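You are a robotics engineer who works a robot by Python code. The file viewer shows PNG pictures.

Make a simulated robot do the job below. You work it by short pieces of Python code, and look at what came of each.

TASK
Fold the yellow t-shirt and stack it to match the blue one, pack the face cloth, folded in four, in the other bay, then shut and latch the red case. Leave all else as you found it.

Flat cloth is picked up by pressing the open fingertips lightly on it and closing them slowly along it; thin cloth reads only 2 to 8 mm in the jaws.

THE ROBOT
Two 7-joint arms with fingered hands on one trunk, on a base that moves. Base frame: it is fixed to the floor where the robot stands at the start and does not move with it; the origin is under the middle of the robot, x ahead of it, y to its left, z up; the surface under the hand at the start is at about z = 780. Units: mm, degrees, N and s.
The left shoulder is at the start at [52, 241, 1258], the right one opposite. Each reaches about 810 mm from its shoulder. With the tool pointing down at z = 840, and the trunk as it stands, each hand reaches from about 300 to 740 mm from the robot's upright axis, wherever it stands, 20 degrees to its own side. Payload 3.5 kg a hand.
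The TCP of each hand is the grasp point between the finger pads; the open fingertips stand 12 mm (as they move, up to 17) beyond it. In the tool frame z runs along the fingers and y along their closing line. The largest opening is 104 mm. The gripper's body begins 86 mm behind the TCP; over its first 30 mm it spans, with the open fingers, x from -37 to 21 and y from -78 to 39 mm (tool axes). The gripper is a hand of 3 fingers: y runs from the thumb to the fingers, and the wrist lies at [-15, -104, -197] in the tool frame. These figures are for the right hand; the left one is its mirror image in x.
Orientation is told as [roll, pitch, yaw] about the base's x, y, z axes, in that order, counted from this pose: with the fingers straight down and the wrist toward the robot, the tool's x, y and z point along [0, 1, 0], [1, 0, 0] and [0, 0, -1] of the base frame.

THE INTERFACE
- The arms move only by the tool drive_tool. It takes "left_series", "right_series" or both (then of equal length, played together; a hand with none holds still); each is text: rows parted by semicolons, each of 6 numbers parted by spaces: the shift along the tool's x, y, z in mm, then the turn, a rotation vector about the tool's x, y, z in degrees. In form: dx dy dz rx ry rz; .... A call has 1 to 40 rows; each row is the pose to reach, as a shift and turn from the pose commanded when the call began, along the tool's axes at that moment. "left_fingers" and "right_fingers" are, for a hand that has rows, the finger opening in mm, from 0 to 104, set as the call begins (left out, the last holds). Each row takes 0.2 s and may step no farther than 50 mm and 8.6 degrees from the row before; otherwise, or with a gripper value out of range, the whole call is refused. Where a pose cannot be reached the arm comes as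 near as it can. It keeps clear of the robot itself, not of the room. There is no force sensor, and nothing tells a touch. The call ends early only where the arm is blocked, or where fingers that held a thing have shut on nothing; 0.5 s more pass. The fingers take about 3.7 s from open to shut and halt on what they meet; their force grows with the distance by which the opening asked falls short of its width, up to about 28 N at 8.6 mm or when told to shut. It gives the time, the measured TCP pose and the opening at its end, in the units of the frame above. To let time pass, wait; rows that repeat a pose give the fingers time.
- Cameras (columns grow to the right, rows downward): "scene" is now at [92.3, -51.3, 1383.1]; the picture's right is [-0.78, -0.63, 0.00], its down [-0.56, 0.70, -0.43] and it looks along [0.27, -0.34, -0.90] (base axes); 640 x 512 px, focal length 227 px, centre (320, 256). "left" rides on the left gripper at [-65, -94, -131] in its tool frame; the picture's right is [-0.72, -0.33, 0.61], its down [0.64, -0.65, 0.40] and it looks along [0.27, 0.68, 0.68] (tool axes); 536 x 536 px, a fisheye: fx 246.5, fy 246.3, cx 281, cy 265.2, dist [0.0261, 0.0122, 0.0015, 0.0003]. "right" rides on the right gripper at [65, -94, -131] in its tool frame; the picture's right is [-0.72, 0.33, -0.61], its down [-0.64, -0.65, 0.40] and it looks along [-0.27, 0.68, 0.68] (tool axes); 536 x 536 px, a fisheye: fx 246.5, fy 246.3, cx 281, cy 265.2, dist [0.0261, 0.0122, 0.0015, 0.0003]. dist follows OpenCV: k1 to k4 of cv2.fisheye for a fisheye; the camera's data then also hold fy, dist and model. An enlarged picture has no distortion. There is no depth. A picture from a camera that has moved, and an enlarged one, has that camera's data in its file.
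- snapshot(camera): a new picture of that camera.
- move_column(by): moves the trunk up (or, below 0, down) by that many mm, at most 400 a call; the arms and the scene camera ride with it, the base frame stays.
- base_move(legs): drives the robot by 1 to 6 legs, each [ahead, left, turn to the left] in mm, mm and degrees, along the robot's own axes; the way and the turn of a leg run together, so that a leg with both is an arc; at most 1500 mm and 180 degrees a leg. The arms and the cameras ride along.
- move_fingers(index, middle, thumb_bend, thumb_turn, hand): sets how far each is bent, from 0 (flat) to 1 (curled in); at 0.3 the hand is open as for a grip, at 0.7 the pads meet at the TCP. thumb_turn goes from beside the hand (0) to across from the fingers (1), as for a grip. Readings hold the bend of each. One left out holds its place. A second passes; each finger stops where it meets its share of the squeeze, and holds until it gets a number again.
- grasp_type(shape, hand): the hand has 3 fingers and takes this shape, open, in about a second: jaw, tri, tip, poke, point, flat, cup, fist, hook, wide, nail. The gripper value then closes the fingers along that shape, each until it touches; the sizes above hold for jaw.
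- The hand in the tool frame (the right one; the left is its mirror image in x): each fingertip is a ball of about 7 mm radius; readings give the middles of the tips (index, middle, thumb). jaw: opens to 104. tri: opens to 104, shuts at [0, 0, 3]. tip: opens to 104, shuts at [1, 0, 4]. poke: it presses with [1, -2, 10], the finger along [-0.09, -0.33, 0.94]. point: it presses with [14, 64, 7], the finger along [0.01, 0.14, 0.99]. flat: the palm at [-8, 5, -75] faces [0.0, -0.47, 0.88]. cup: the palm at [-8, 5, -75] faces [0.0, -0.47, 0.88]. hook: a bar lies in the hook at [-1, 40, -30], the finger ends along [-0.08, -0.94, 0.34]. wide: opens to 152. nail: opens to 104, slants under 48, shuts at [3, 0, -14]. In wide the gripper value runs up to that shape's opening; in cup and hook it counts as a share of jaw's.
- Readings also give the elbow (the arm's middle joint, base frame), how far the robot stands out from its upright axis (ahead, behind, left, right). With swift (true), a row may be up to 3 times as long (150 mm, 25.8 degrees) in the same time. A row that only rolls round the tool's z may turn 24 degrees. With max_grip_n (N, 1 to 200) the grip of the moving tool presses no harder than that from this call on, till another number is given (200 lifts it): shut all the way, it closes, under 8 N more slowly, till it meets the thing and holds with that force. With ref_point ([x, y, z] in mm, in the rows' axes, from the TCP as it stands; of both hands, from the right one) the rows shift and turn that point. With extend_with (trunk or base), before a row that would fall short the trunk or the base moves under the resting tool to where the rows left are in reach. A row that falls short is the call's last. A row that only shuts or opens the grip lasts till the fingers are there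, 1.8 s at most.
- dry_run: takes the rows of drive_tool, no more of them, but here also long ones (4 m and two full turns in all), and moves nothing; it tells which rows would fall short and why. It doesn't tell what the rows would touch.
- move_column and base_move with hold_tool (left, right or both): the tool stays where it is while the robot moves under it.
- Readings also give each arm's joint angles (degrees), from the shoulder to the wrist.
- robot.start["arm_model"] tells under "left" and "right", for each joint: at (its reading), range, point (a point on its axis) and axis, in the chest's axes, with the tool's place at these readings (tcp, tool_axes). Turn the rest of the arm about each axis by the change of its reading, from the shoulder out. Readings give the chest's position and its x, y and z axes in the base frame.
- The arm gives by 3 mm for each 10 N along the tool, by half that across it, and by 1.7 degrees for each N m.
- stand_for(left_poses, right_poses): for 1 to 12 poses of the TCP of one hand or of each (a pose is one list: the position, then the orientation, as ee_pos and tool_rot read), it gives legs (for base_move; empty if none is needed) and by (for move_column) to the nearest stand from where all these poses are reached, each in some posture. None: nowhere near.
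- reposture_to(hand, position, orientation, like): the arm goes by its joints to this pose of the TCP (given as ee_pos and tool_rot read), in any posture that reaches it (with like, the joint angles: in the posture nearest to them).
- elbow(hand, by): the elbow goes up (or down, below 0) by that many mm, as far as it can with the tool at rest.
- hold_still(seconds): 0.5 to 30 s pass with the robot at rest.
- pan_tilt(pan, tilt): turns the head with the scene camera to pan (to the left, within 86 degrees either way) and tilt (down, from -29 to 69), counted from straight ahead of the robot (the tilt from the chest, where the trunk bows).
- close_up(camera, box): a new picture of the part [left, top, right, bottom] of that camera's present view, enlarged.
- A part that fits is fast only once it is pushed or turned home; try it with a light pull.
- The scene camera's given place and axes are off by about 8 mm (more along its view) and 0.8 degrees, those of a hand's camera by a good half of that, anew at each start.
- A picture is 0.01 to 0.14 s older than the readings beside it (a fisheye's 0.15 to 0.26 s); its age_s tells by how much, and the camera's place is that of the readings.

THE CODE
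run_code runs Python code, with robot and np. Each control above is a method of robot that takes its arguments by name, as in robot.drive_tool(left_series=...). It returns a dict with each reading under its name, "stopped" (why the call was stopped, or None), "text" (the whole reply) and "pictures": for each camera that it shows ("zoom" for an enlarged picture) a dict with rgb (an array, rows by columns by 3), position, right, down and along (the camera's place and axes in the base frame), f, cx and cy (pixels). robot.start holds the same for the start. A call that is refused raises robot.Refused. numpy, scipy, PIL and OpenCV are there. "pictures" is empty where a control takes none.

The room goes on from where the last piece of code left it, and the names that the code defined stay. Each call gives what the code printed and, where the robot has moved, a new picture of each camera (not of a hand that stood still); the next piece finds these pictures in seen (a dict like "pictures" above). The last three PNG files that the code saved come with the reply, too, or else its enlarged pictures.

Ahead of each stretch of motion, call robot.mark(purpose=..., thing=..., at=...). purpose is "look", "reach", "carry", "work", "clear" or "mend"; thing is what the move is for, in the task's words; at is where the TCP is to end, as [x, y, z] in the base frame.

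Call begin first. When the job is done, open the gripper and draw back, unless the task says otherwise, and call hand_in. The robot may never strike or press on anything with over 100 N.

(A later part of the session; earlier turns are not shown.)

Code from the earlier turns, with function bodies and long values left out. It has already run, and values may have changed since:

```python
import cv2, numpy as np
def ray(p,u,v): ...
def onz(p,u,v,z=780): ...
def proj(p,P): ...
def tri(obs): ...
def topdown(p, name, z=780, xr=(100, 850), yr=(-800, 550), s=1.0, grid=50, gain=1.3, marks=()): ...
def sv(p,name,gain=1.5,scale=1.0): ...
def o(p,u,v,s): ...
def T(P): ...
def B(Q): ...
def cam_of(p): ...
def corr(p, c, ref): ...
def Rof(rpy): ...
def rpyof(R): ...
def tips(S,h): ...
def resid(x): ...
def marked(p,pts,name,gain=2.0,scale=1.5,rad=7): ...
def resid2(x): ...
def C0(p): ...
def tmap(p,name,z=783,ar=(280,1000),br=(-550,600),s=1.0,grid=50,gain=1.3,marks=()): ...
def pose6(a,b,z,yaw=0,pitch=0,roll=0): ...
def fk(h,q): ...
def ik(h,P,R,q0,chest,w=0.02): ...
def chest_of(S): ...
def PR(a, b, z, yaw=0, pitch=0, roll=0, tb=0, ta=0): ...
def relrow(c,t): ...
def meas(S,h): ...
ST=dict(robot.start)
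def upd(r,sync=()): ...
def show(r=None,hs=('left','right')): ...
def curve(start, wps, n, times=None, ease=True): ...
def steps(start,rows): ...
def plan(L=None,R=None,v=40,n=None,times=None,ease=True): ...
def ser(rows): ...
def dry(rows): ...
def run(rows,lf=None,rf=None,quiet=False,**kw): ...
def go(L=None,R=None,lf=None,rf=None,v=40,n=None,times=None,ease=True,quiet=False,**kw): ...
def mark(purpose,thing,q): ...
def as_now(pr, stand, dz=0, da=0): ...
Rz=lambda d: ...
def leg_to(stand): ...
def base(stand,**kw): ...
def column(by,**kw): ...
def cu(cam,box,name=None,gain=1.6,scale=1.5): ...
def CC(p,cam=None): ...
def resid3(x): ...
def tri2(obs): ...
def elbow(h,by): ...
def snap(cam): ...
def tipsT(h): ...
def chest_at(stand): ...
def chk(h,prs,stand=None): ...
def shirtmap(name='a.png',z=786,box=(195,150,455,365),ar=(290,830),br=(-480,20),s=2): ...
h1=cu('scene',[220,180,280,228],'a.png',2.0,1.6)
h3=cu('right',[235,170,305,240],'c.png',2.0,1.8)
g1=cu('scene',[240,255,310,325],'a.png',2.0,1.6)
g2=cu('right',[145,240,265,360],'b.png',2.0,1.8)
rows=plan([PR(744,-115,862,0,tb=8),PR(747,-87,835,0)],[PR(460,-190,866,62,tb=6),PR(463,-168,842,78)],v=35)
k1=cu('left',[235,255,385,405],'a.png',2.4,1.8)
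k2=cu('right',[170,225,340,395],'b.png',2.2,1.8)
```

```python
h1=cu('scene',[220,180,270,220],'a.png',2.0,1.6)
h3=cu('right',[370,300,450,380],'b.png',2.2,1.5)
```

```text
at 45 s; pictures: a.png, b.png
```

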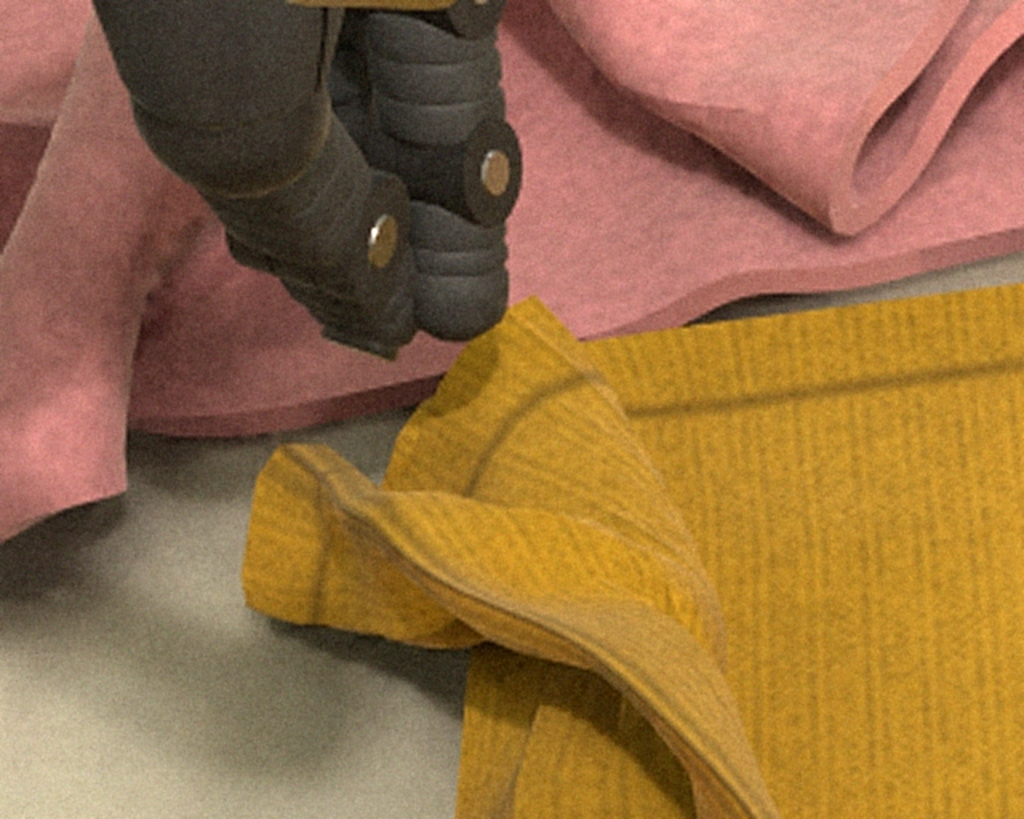

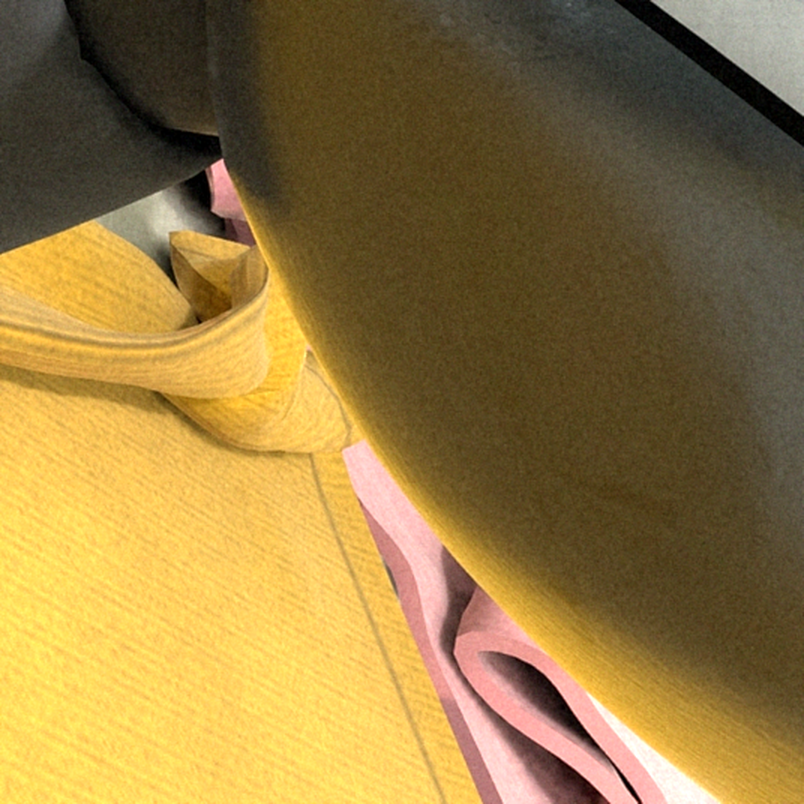

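```python
for n,a,b in [('corner',(324,552),(278,452)),('stitch',(383,567),(327,495)),('bend',(393,692),(247,602)),('stitchlow',(460,686),(315,624)),('foldtip',(386,272),(533,297)),('top',(385,515),(325,446))]:
    print(n,tri2([o(k1,*a,1.8),o(h1,*b,1.6)]))
print(tri2([o(k1,393,692,1.8),o(h1,247,602,1.6),o(h3,171,233,1.5)]))
print(tipsT('left'), proj(CC(h1),tips(ST,'left'))*1.6, proj(CC(k1),tips(ST,'left'))*1.8)
```

```text
corner (array([765.1, -72.6, 784.3]), array([0.6, 0.6]))
stitch (array([755.6, -79.2, 784.4]), array([0.3, 0.3]))
bend (array([747.2, -65.2, 774.5]), array([0.2, 0.2]))
stitchlow (array([738.8, -75.3, 777.1]), array([0., 0.]))
foldtip (array([ 784.3, -109.9,  789.9]), array([1., 1.]))
top (array([758.2, -83.3, 789.8]), array([3., 3.]))
(array([742.2, -66.7, 780.9]), array([2.3, 1. , 2.2]))
[[ 753.2 -106.4  821.7]
 [ 764.1  -91.2  818.4]
 [ 756.   -96.4  821.2]] [[451.3 281.3]
 [343.6 257.1]
 [376.  278.6]] [[360.2 372.1]
 [258.1 413.4]
 [301.  419.9]]
at 45 s; pictures: none, as the robot has not moved
```

```python
r=go(None,[PR(453,-232,816,80,tb=24),PR(451,-248,805,80,tb=32)],n=4)
shirtmap(); k2=cu('right',[130,170,400,440],'b.png',2.0,1.8)
```

```text
right tcp [ 451.3 -247.8  804.8] err [ 0.3  0.2 -0.2] rpyT [  6.6 -31.3  78. ] w 0.0 elbow [ 294.2 -665.9  984. ] q [66, 41, -88, 109, 119, -24, -62]
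t 46.1 base [  80.6 -206.1] -10.2 chest [ 150.8 -215.2 1129.2] travel [-224.0, 530.0]
at 47 s; pictures: scene, right, a.png, b.png
```

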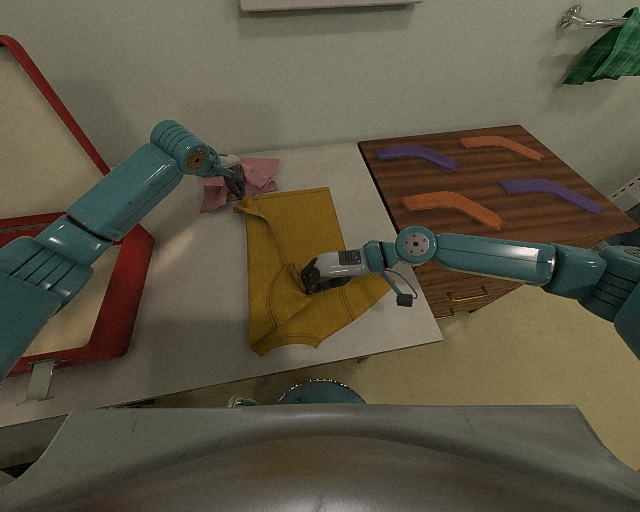

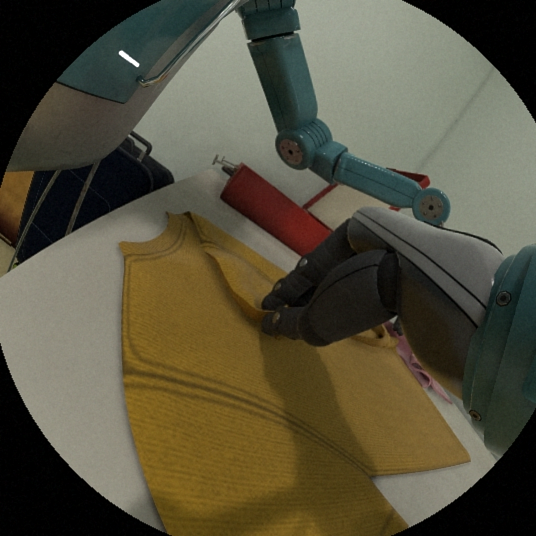

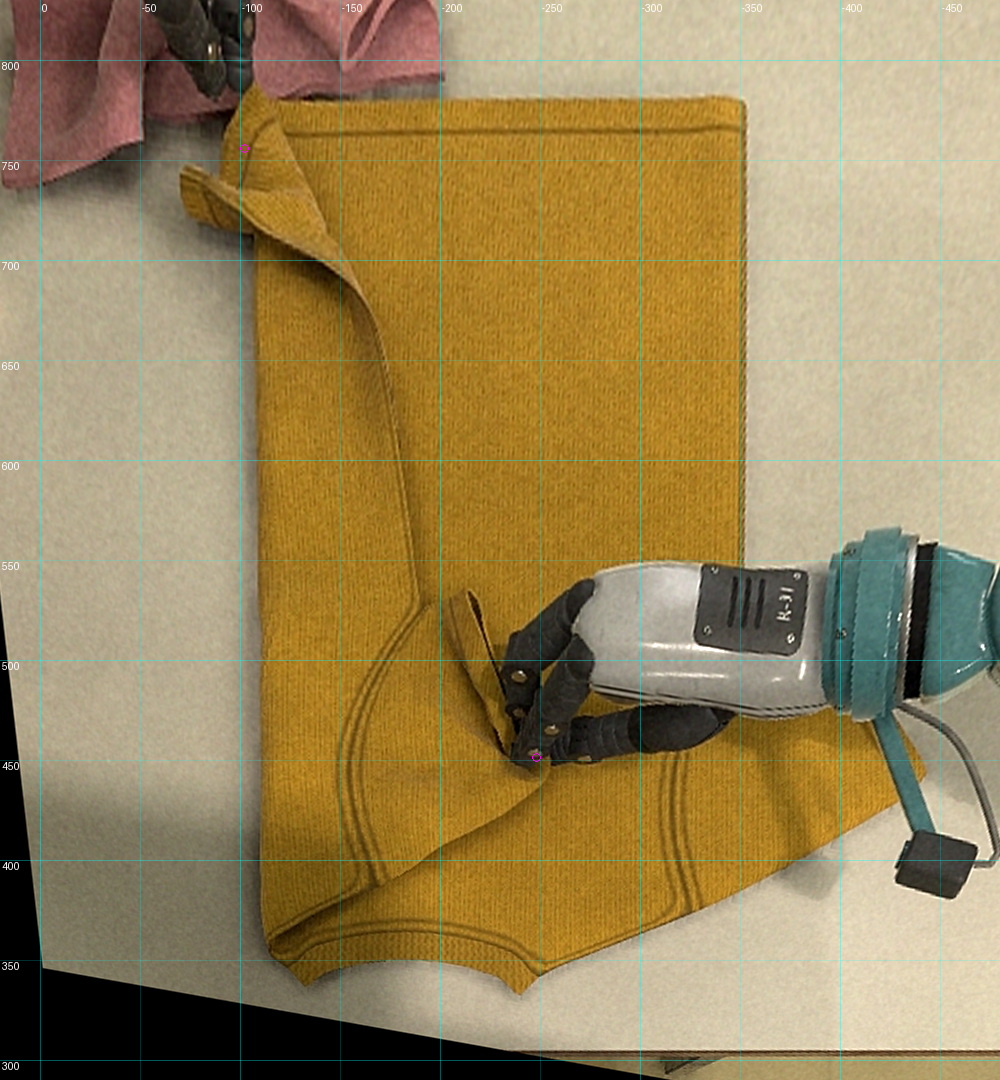

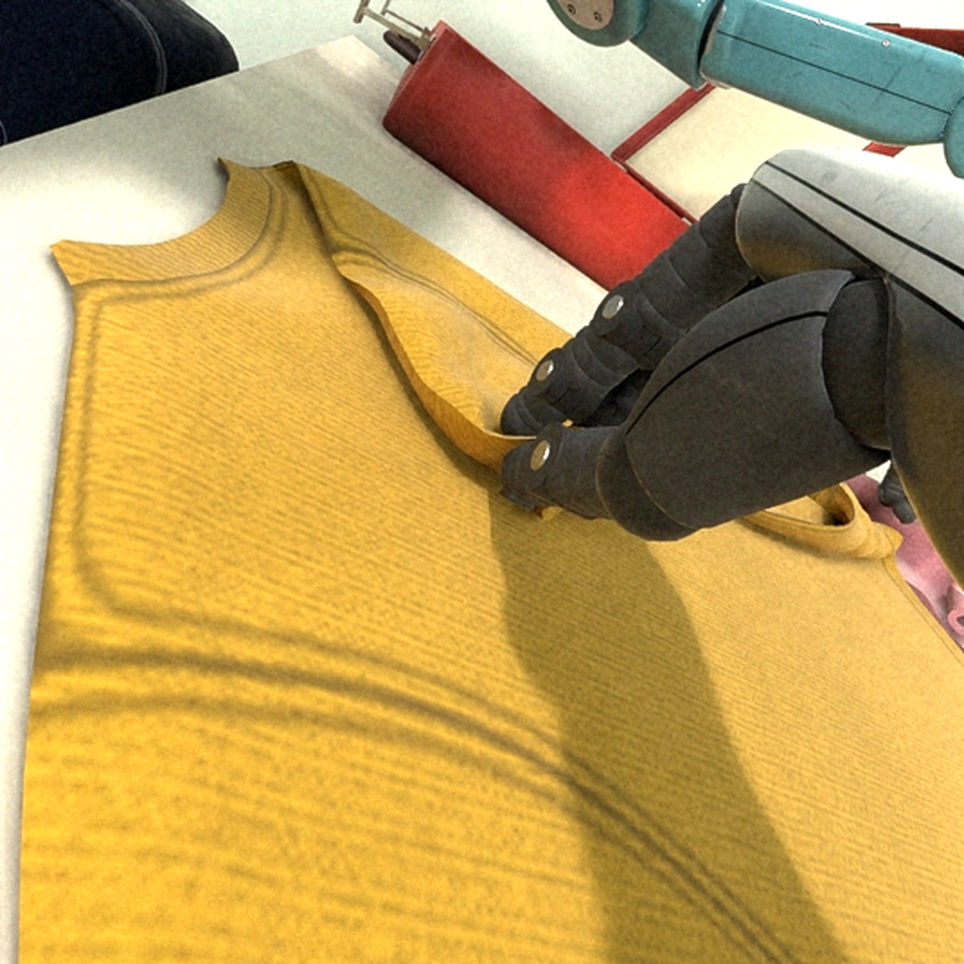

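```python
k1=cu('left',[255,285,385,415],'a.png',2.4,1.8)
h3=cu('right',[355,310,415,370],'c.png',2.2,1.5)
mark('mend','yellow t-shirt: take the hem corner',(738,-88,798))
r=go([PR(738,-84,828,8)],None,lf=30,n=5)
k3=cu('left',[255,265,385,395],'b.png',2.4,1.8)
```

```text
left tcp [738.5 -83.5 827.6] err [ 0.5  0.5 -0.4] rpyT [-0.1 -0.4  8.1] w 29.4 elbow [449.9 121.8 968. ] q [61, 33, -49, 92, 24, -86, 58]
t 51.7 base [  80.6 -206.1] -10.2 chest [ 150.9 -215.3 1129.2] travel [-224.0, 530.0]
at 52 s; pictures: scene, left, a.png, c.png, b.png
```

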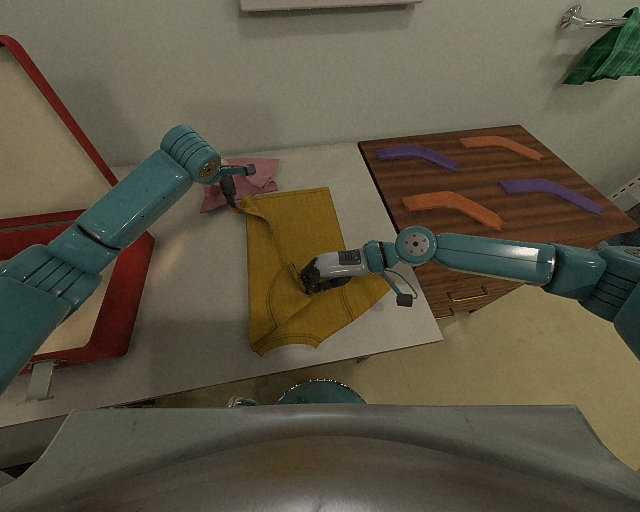

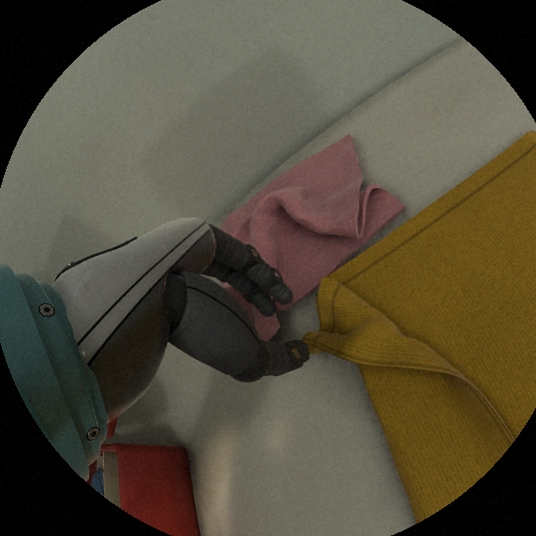

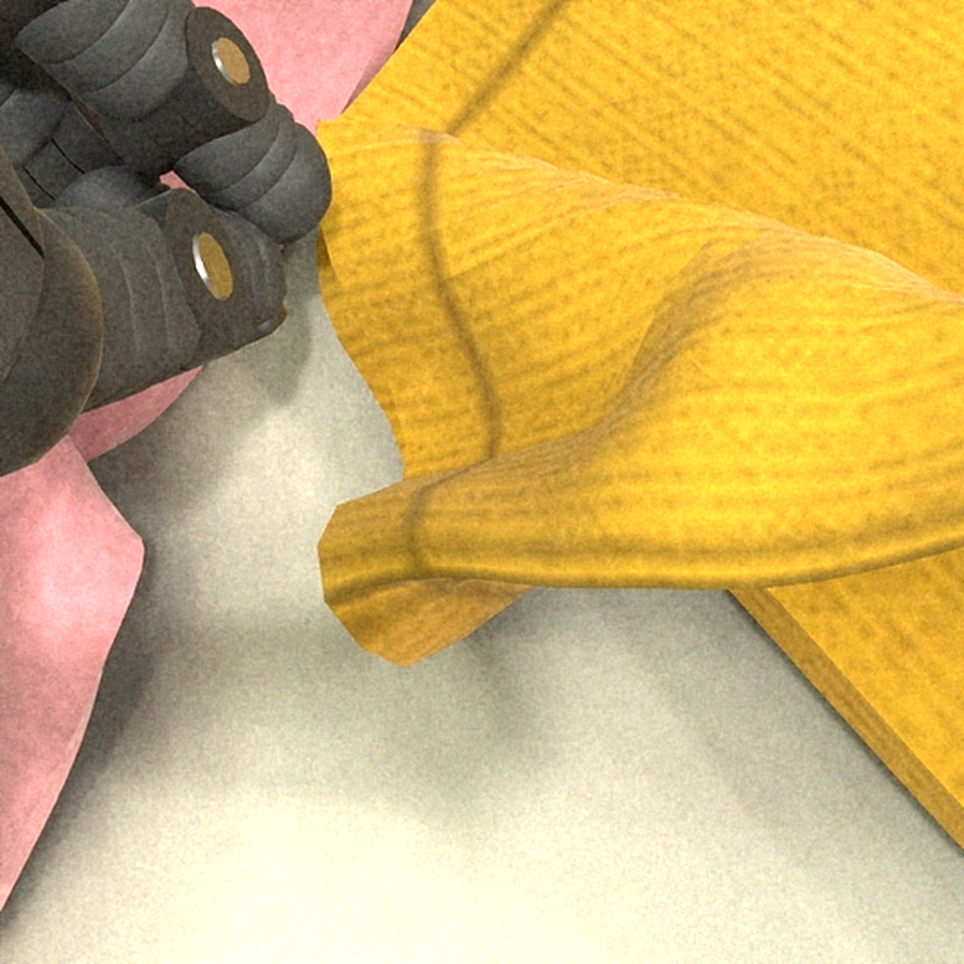

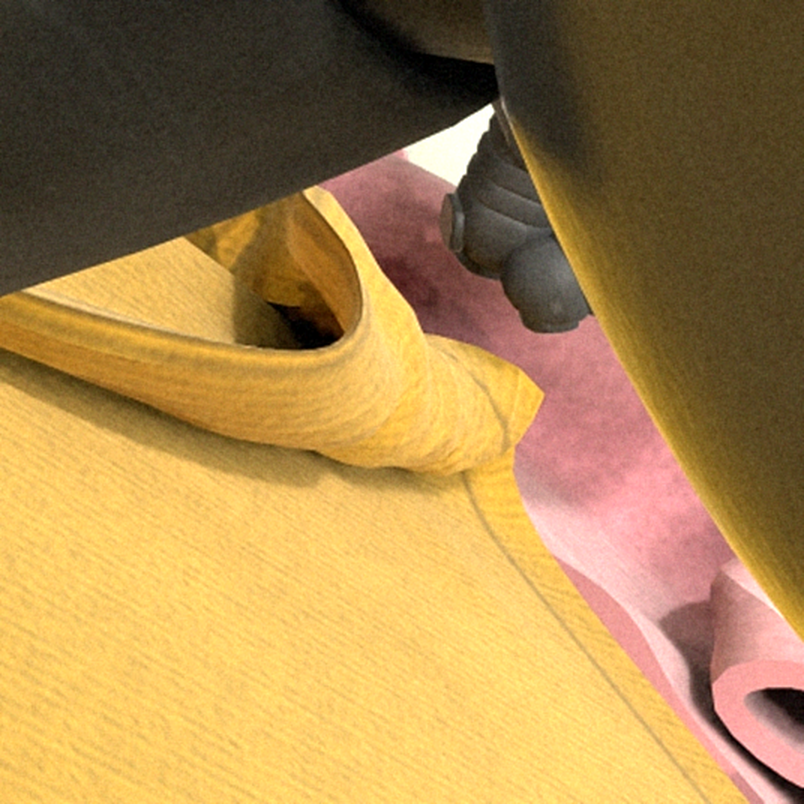

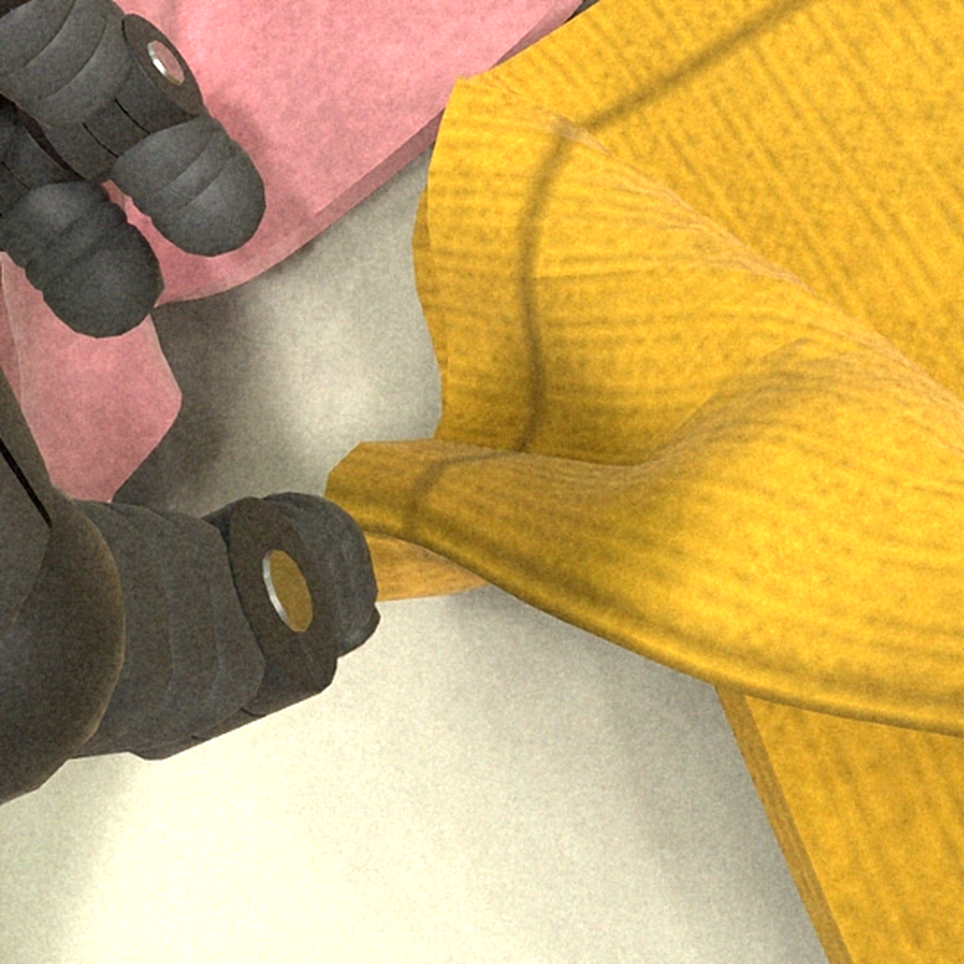

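```python
for n,a,b in [('stitch',(420,572),(408,533)),('bump',(335,508),(358,445)),('bump2',(318,547),(329,473)),('foldtip',(320,122),(460,80)),('stitchfold',(428,135),(565,125)),('pinkpleat',(143,545),(180,400))]:
    print(n,tri2([o(k1,*a,1.8),o(k3,*b,1.8)]))
print(tri2([o(k1,320,122,1.8),o(k3,460,80,1.8),o(h3,543,395,1.5)]))
h1=cu('scene',[220,180,280,228],'a.png',2.0,1.6)
```

```text
stitch (array([719.9, -92. , 812.1]), array([0.5, 0.5]))
bump (array([733.6, -87. , 807.3]), array([0.2, 0.2]))
bump2 (array([731.4, -83.4, 809. ]), array([0.3, 0.3]))
foldtip (array([ 763.8, -116.8,  813.5]), array([0.4, 0.4]))
stitchfold (array([ 756.7, -123.5,  804.9]), array([0.5, 0.5]))
pinkpleat (array([753.9, -60.7, 800.1]), array([0.3, 0.3]))
(array([ 768.2, -113.8,  806.1]), array([1.8, 1.2, 2.8]))
at 55 s; pictures: a.png
```

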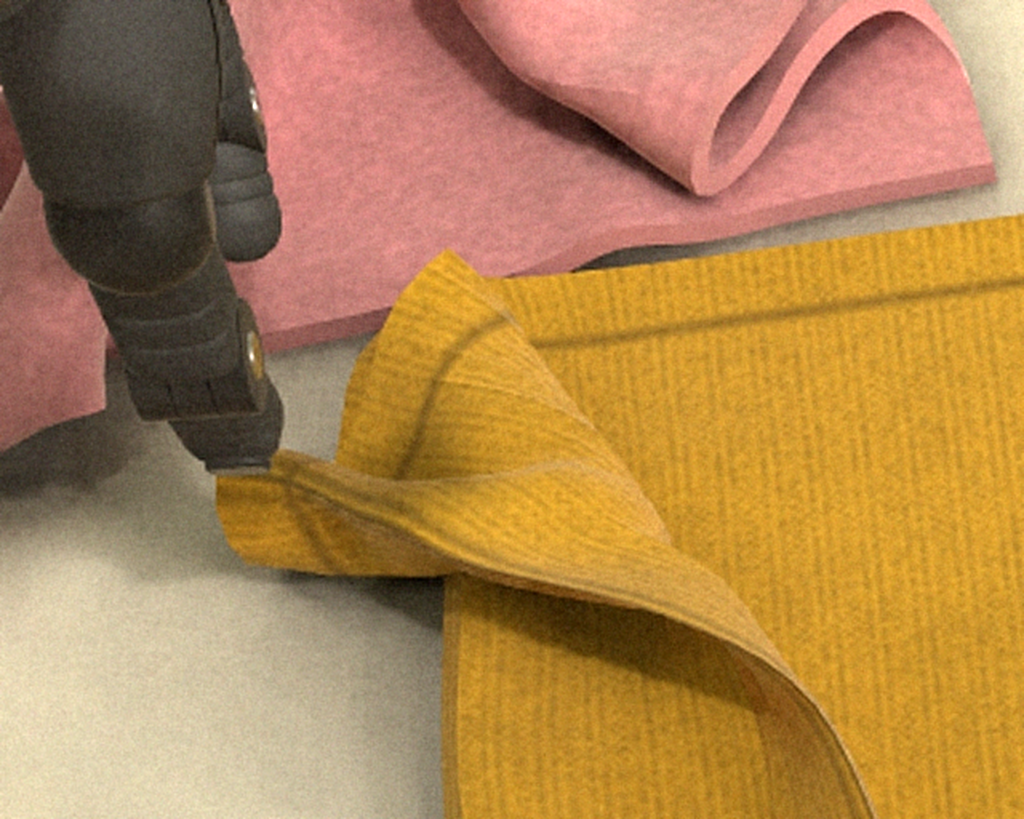

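```python
r=go([PR(727,-86,822,10),PR(727,-86,802,10)],None,n=4)
k3=cu('left',[245,265,375,395],'b.png',2.4,1.5)
r=go([PR(727,-86,802,10)],None,lf=0,n=1)
print(ST['left_fingertips'])
k3=cu('left',[245,265,375,395],'a.png',2.4,1.5); h1=cu('scene',[220,180,280,228],'c.png',2.0,1.4)
```

```text
left tcp [727.  -85.8 801.6] err [-0.   0.2 -0.4] rpyT [0.1 0.1 9.8] w 29.4 elbow [442.4 122.7 959. ] q [59, 32, -52, 93, 22, -85, 62]
t 58.7 base [  80.6 -206.1] -10.2 chest [ 150.7 -215.3 1129.6] travel [-224.0, 530.0]
left tcp [727.1 -85.9 801.8] err [ 0.1  0.1 -0.2] rpyT [0.  0.1 9.8] w 0.0 elbow [442.4 122.7 959. ] q [59, 32, -51, 93, 22, -85, 62]
t 60.6 base [  80.6 -206.1] -10.2 chest [ 150.6 -215.3 1129.6] travel [-224.0, 530.0]
[[-6.8, 0.9, 4.3], [11.2, 0.7, 2.9], [1.3, -7.4, 3.4]]
at 61 s; pictures: scene, left, b.png, a.png, c.png
```

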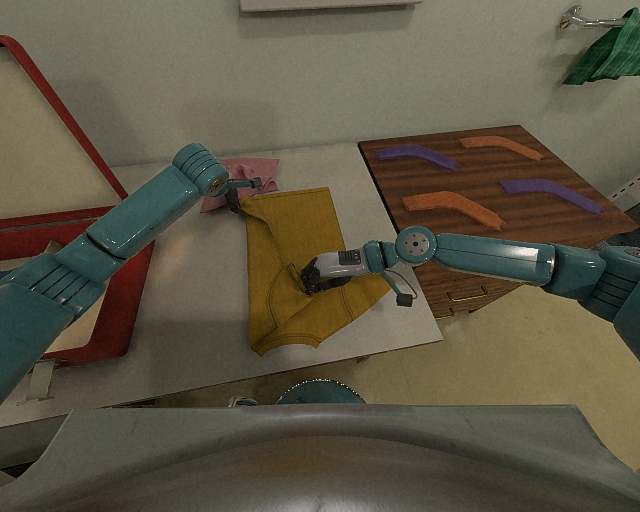

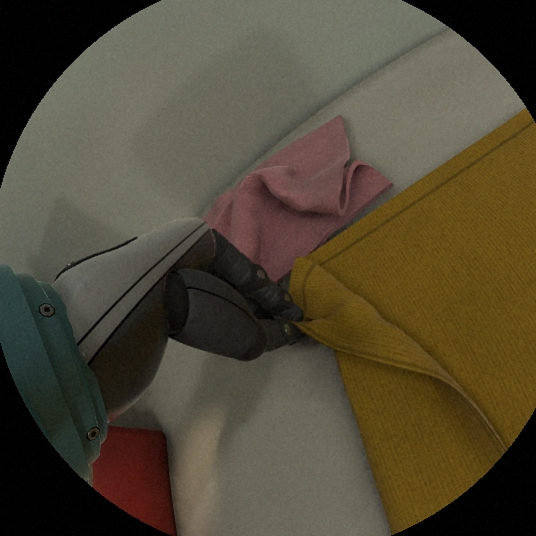

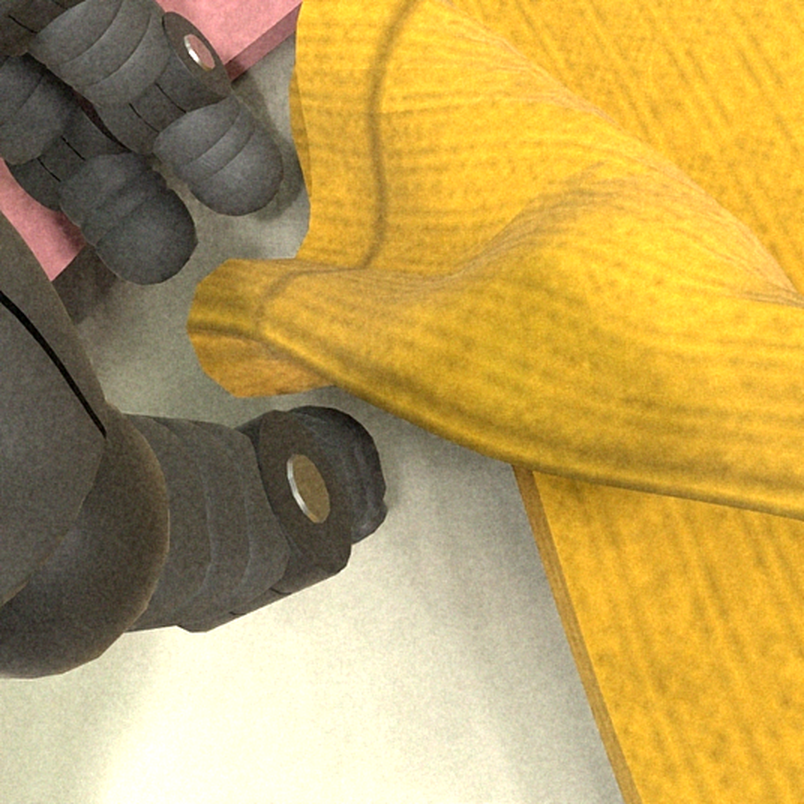

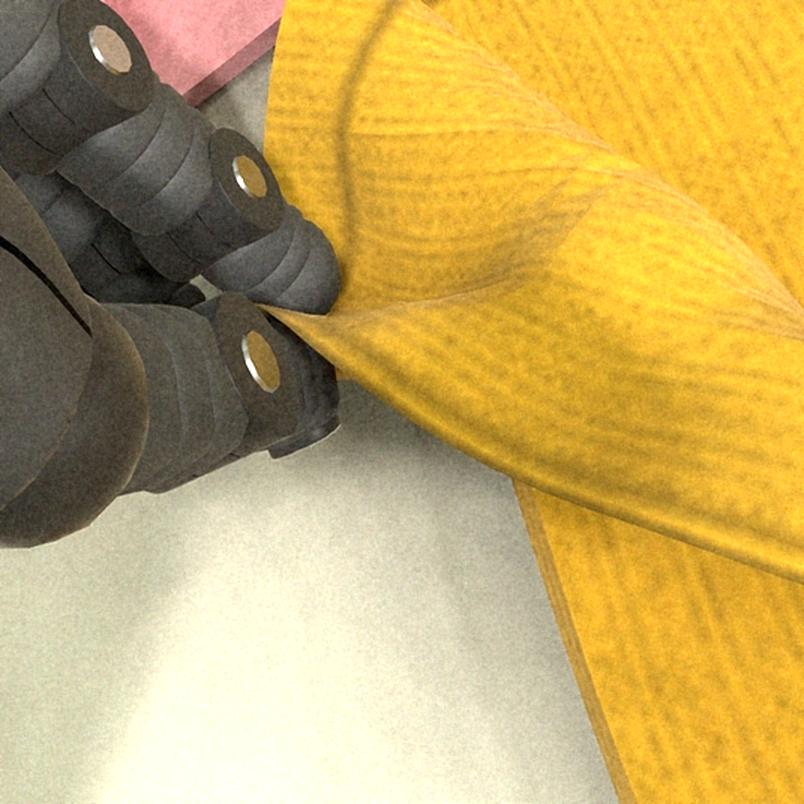

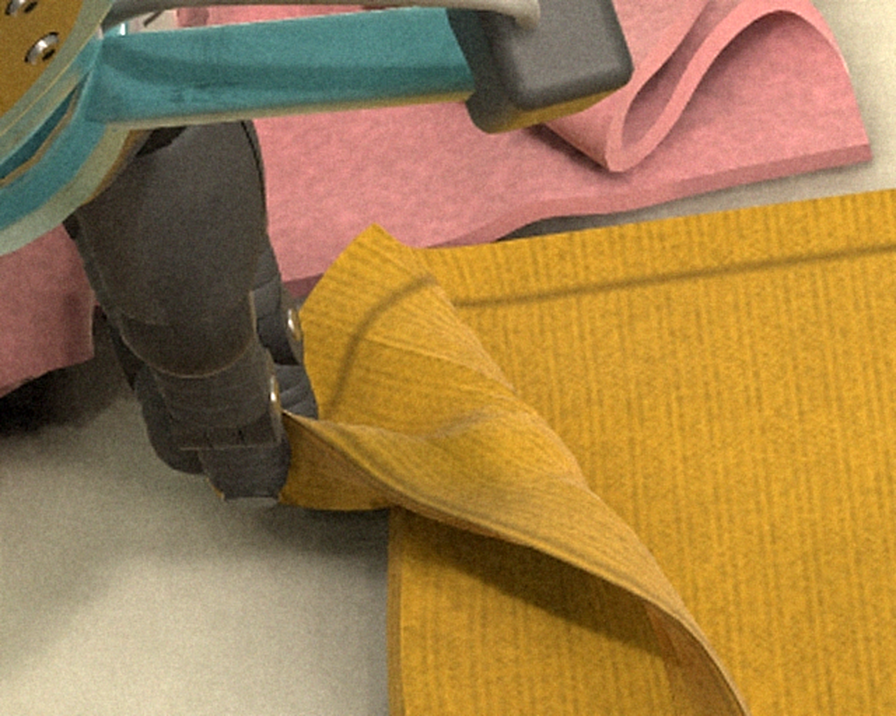

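```python
mark('mend','yellow t-shirt: untwist the hem corner and lay the left side again',(772,-157,800))
L=[PR(740,-92,825,-15),PR(760,-95,845,-48),PR(772,-80,846,-75)]
R=[PR(451,-208,878,80,tb=22),PR(451,-125,918,80,tb=6),PR(451,-76,900,80,tb=0)]
rows=plan(L,R,v=35,times=np.array([1,2.1,3.0])); dry(rows); print(len(rows['left']))
r=run(rows)
shirtmap(); k3=cu('left',[180,220,440,480],'b.png',2.2,1.6)
```

```text
every row is in reach
left fingertips at the last pose, as now bent (base frame): [[711.0, -297.0, 842.0], [728.0, -297.0, 842.0], [719.0, -288.0, 843.0]]
right fingertips at the last pose, as now bent (base frame): [[406.0, -195.0, 896.0], [421.0, -206.0, 897.0], [407.0, -210.0, 896.0]]
15
left tcp [772.1 -80.4 845.8] err [ 0.1 -0.4 -0.2] rpyT [  0.   -0.1 -74.8] w 0.0 elbow [ 488.9   95.8 1030. ] q [77, 28, -47, 48, 85, -75, -58]
right tcp [451.3 -75.8 900. ] err [0.3 0.2 0. ] rpyT [-0.3 -0.2 79.9] w 0.0 elbow [ 428.9 -454.9 1157. ] q [108, -5, -102, 99, 84, -41, 18]
t 64.1 base [  80.6 -206.1] -10.2 chest [ 150.3 -215.2 1130.4] travel [-224.0, 530.0]
at 64 s; pictures: scene, right, left, a.png, b.png
```

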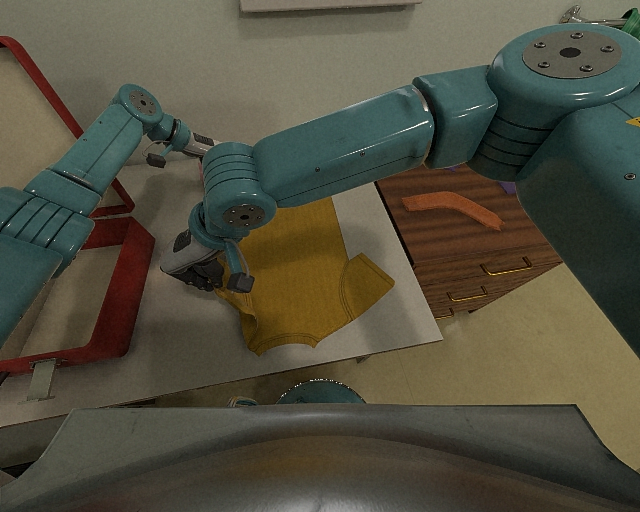

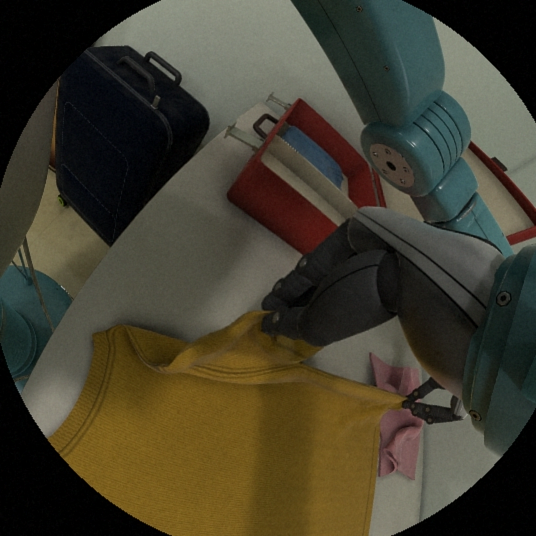

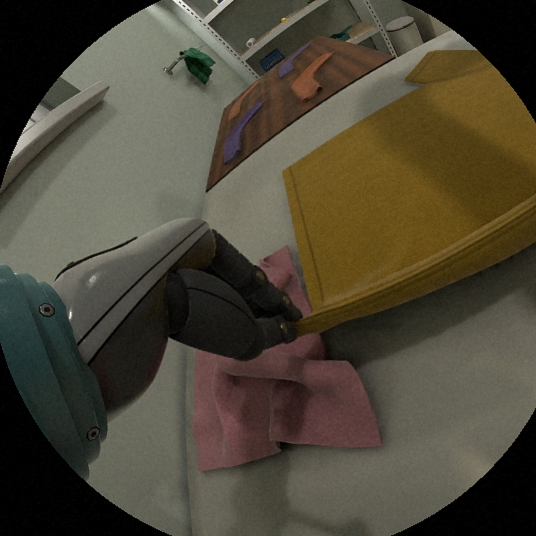

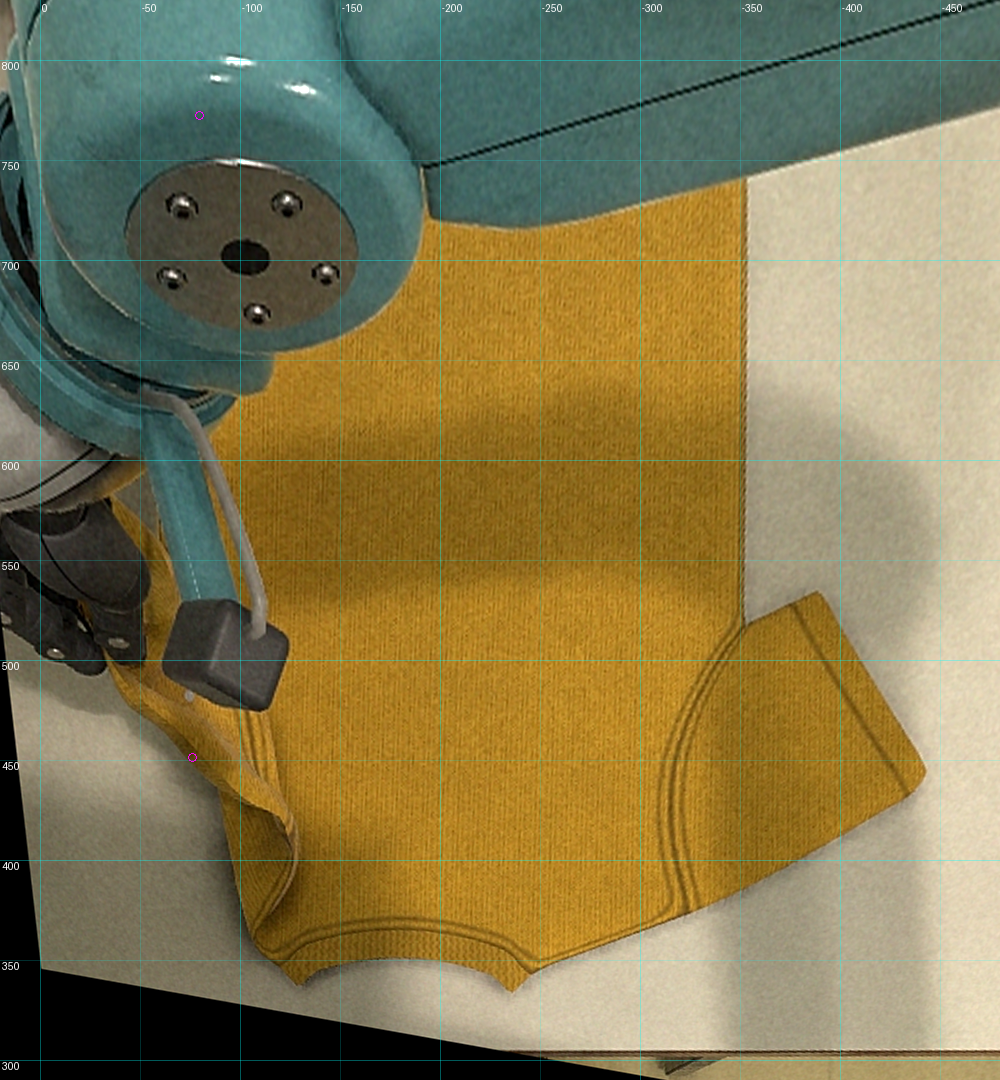

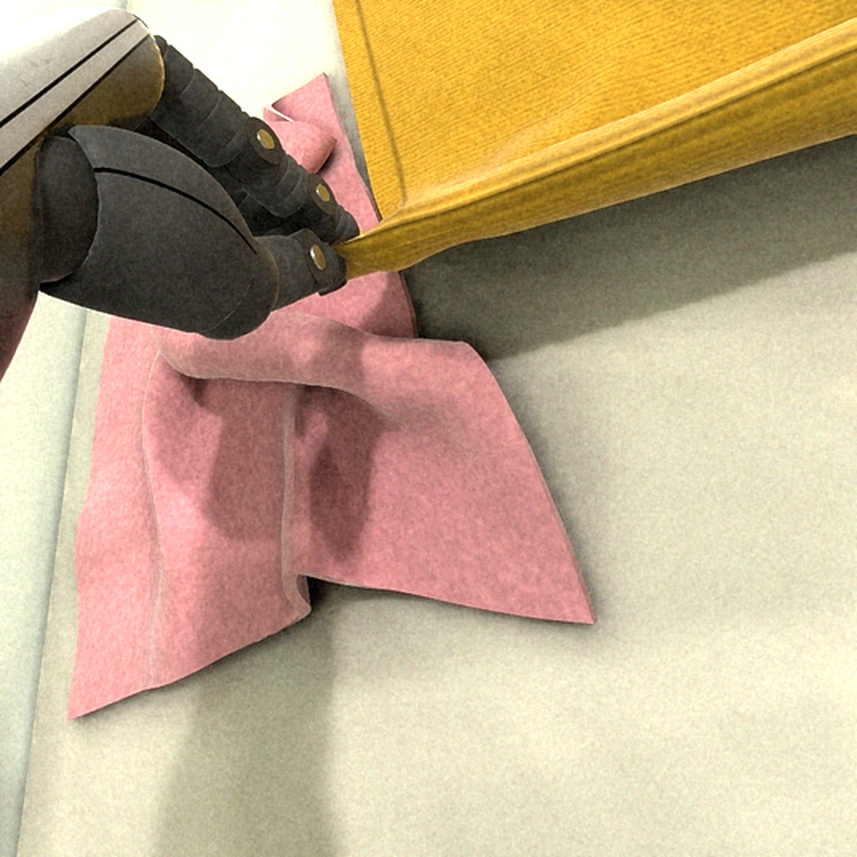

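```python
L=[PR(771,-100,842,-78,tb=3),PR(771,-132,828,-80,tb=8),PR(770,-150,802,-80,tb=12)]
R=[PR(452,-115,897,80,tb=8),PR(452,-185,862,80,tb=24),PR(453,-217,806,80,tb=33)]
rows=plan(L,R,v=35,times=np.array([0.8,1.9,3.0])); dry(rows); print(len(rows['left']))
r=run(rows)
shirtmap(); k3=cu('left',[210,200,470,460],'b.png',2.2,1.6)
```

```text
every row is in reach
left fingertips at the last pose, as now bent (base frame): [[690.0, -361.0, 799.0], [708.0, -364.0, 798.0], [700.0, -357.0, 801.0]]
right fingertips at the last pose, as now bent (base frame): [[368.0, -329.0, 805.0], [383.0, -340.0, 802.0], [369.0, -342.0, 798.0]]
9
left tcp [ 770.2 -150.1  802.2] err [ 0.2 -0.1  0.2] rpyT [  2.4  11.6 -79.6] w 0.0 elbow [ 502.3    4.9 1042. ] q [82, 12, -55, 31, 75, -73, -60]
right tcp [ 453.4 -217.5  805.8] err [ 0.4 -0.5 -0.2] rpyT [  6.5 -32.6  78.1] w 0.0 elbow [ 306.  -645.7  974. ] q [65, 36, -88, 108, 115, -22, -58]
t 66.4 base [  80.6 -206.1] -10.2 chest [ 150.1 -215.2 1130.9] travel [-224.0, 530.0]
at 67 s; pictures: scene, right, left, a.png, b.png
```

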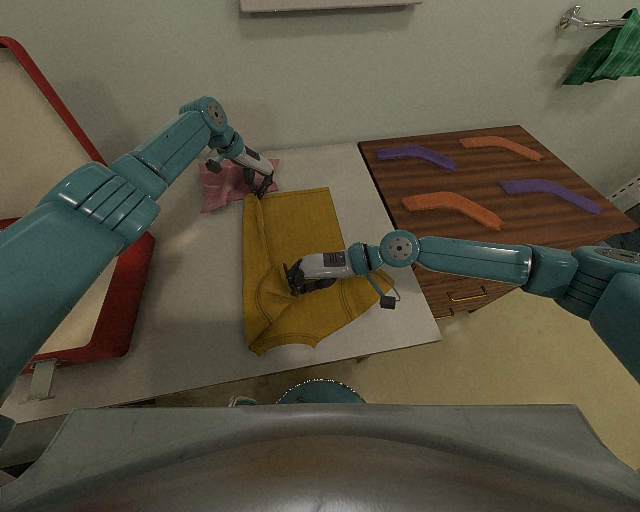

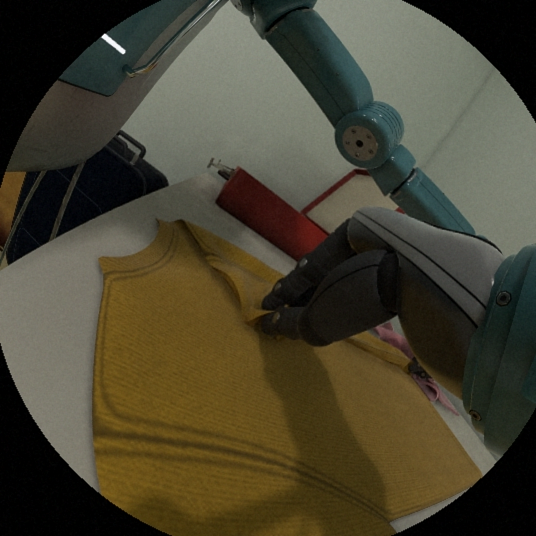

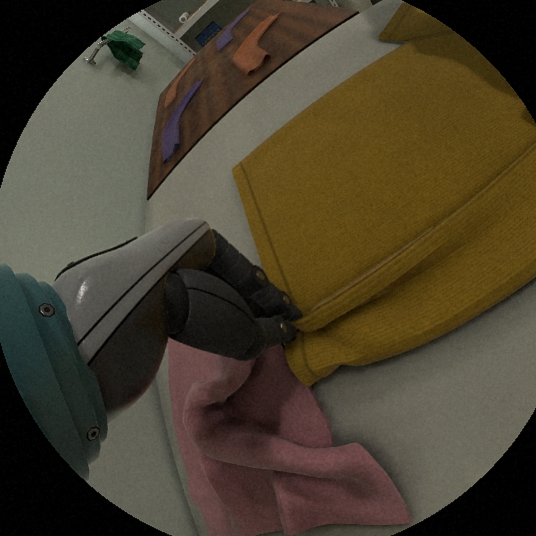

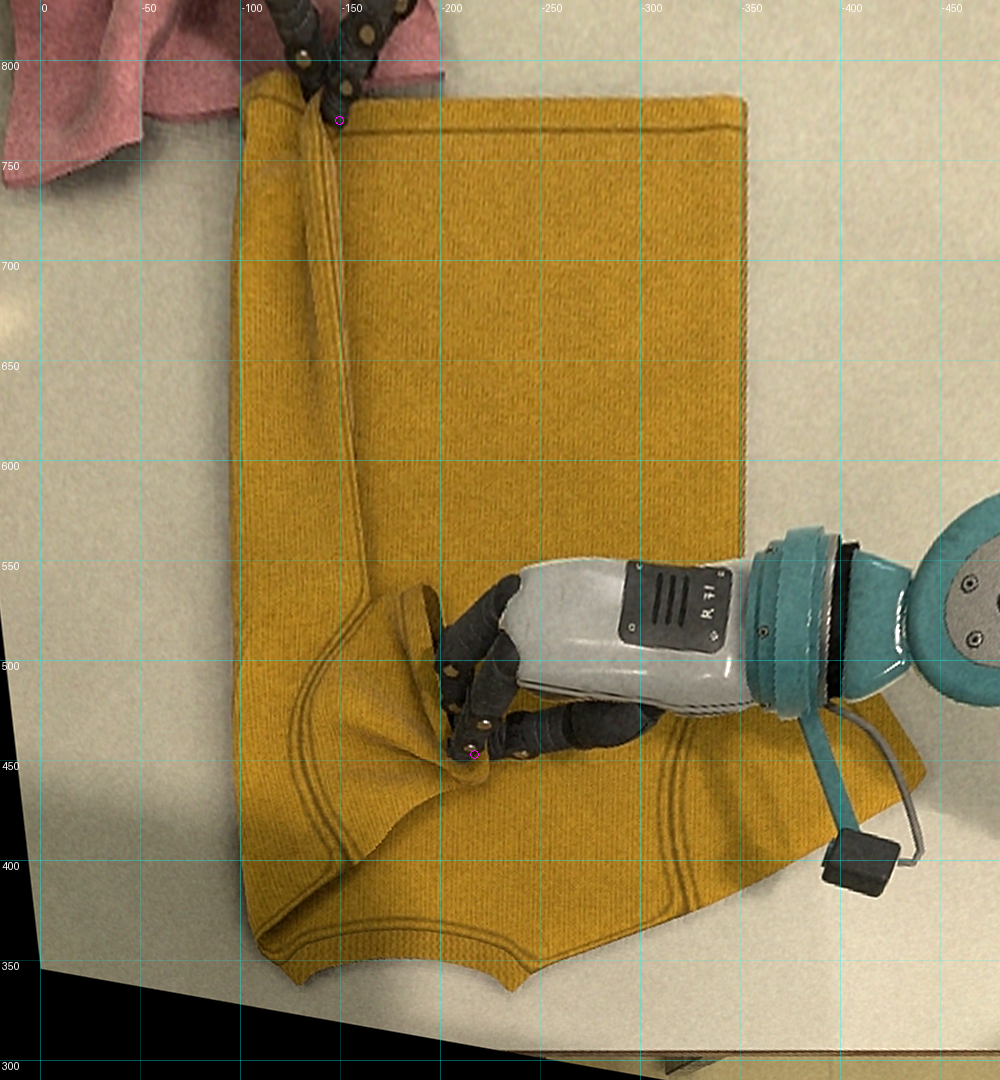

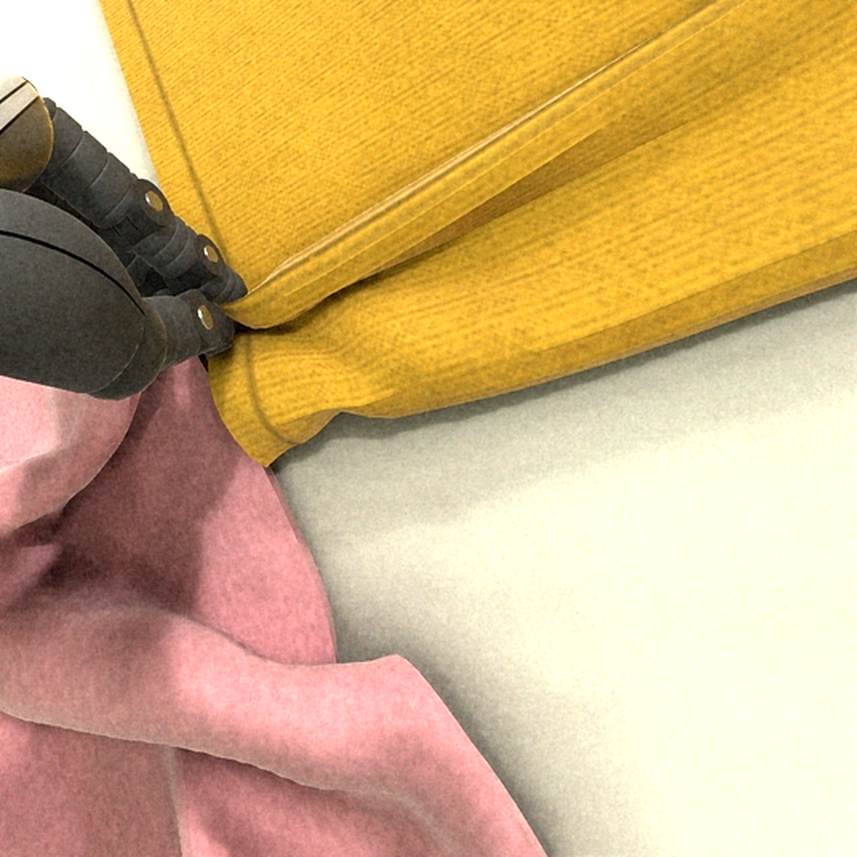

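```python
mark('clear','yellow t-shirt: let go and stroke the left flap flat',(450,-300,860))
r=go([PR(769,-153,801,-80,tb=10)],[PR(453,-222,805,80,tb=28)],lf=18,rf=18,n=4,quiet=True)
L=[PR(765,-175,800,-82,tb=5),PR(762,-200,800,-82,tb=4),PR(735,-215,850,-65,tb=0)]
R=[PR(455,-245,802,80,tb=14),PR(457,-278,801,80,tb=6),PR(470,-305,850,78,tb=0)]
rows=plan(L,R,v=30,times=np.array([1,2,3.2])); dry(rows)
r=run(rows)
shirtmap(); k2=cu('right',[100,160,440,500],'b.png',2.0,1.6)
```

```text
every row is in reach
left fingertips at the last pose, as now bent (base frame): [[640.0, -432.0, 846.0], [657.0, -429.0, 847.0], [641.0, -398.0, 847.0]]
right fingertips at the last pose, as now bent (base frame): [[367.0, -408.0, 846.0], [381.0, -417.0, 846.0], [356.0, -441.0, 847.0]]
left tcp [ 734.9 -215.2  849.9] err [-0.1 -0.2 -0.1] rpyT [ -0.1  -0.2 -65. ] w 18.7 elbow [ 489.4   62.6 1012. ] q [75, 22, -55, 67, 71, -66, -22]
right tcp [ 469.2 -304.9  850.1] err [-0.8  0.1  0.1] rpyT [ 0.3  0.  77.9] w 18.9 elbow [ 357.7 -651.2 1143. ] q [107, 35, -113, 118, 91, -34, -9]
t 69.8 base [  80.6 -206.1] -10.2 chest [ 150.5 -215.4 1130.1] travel [-224.0, 530.0]
at 70 s; pictures: scene, right, left, a.png, b.png
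```

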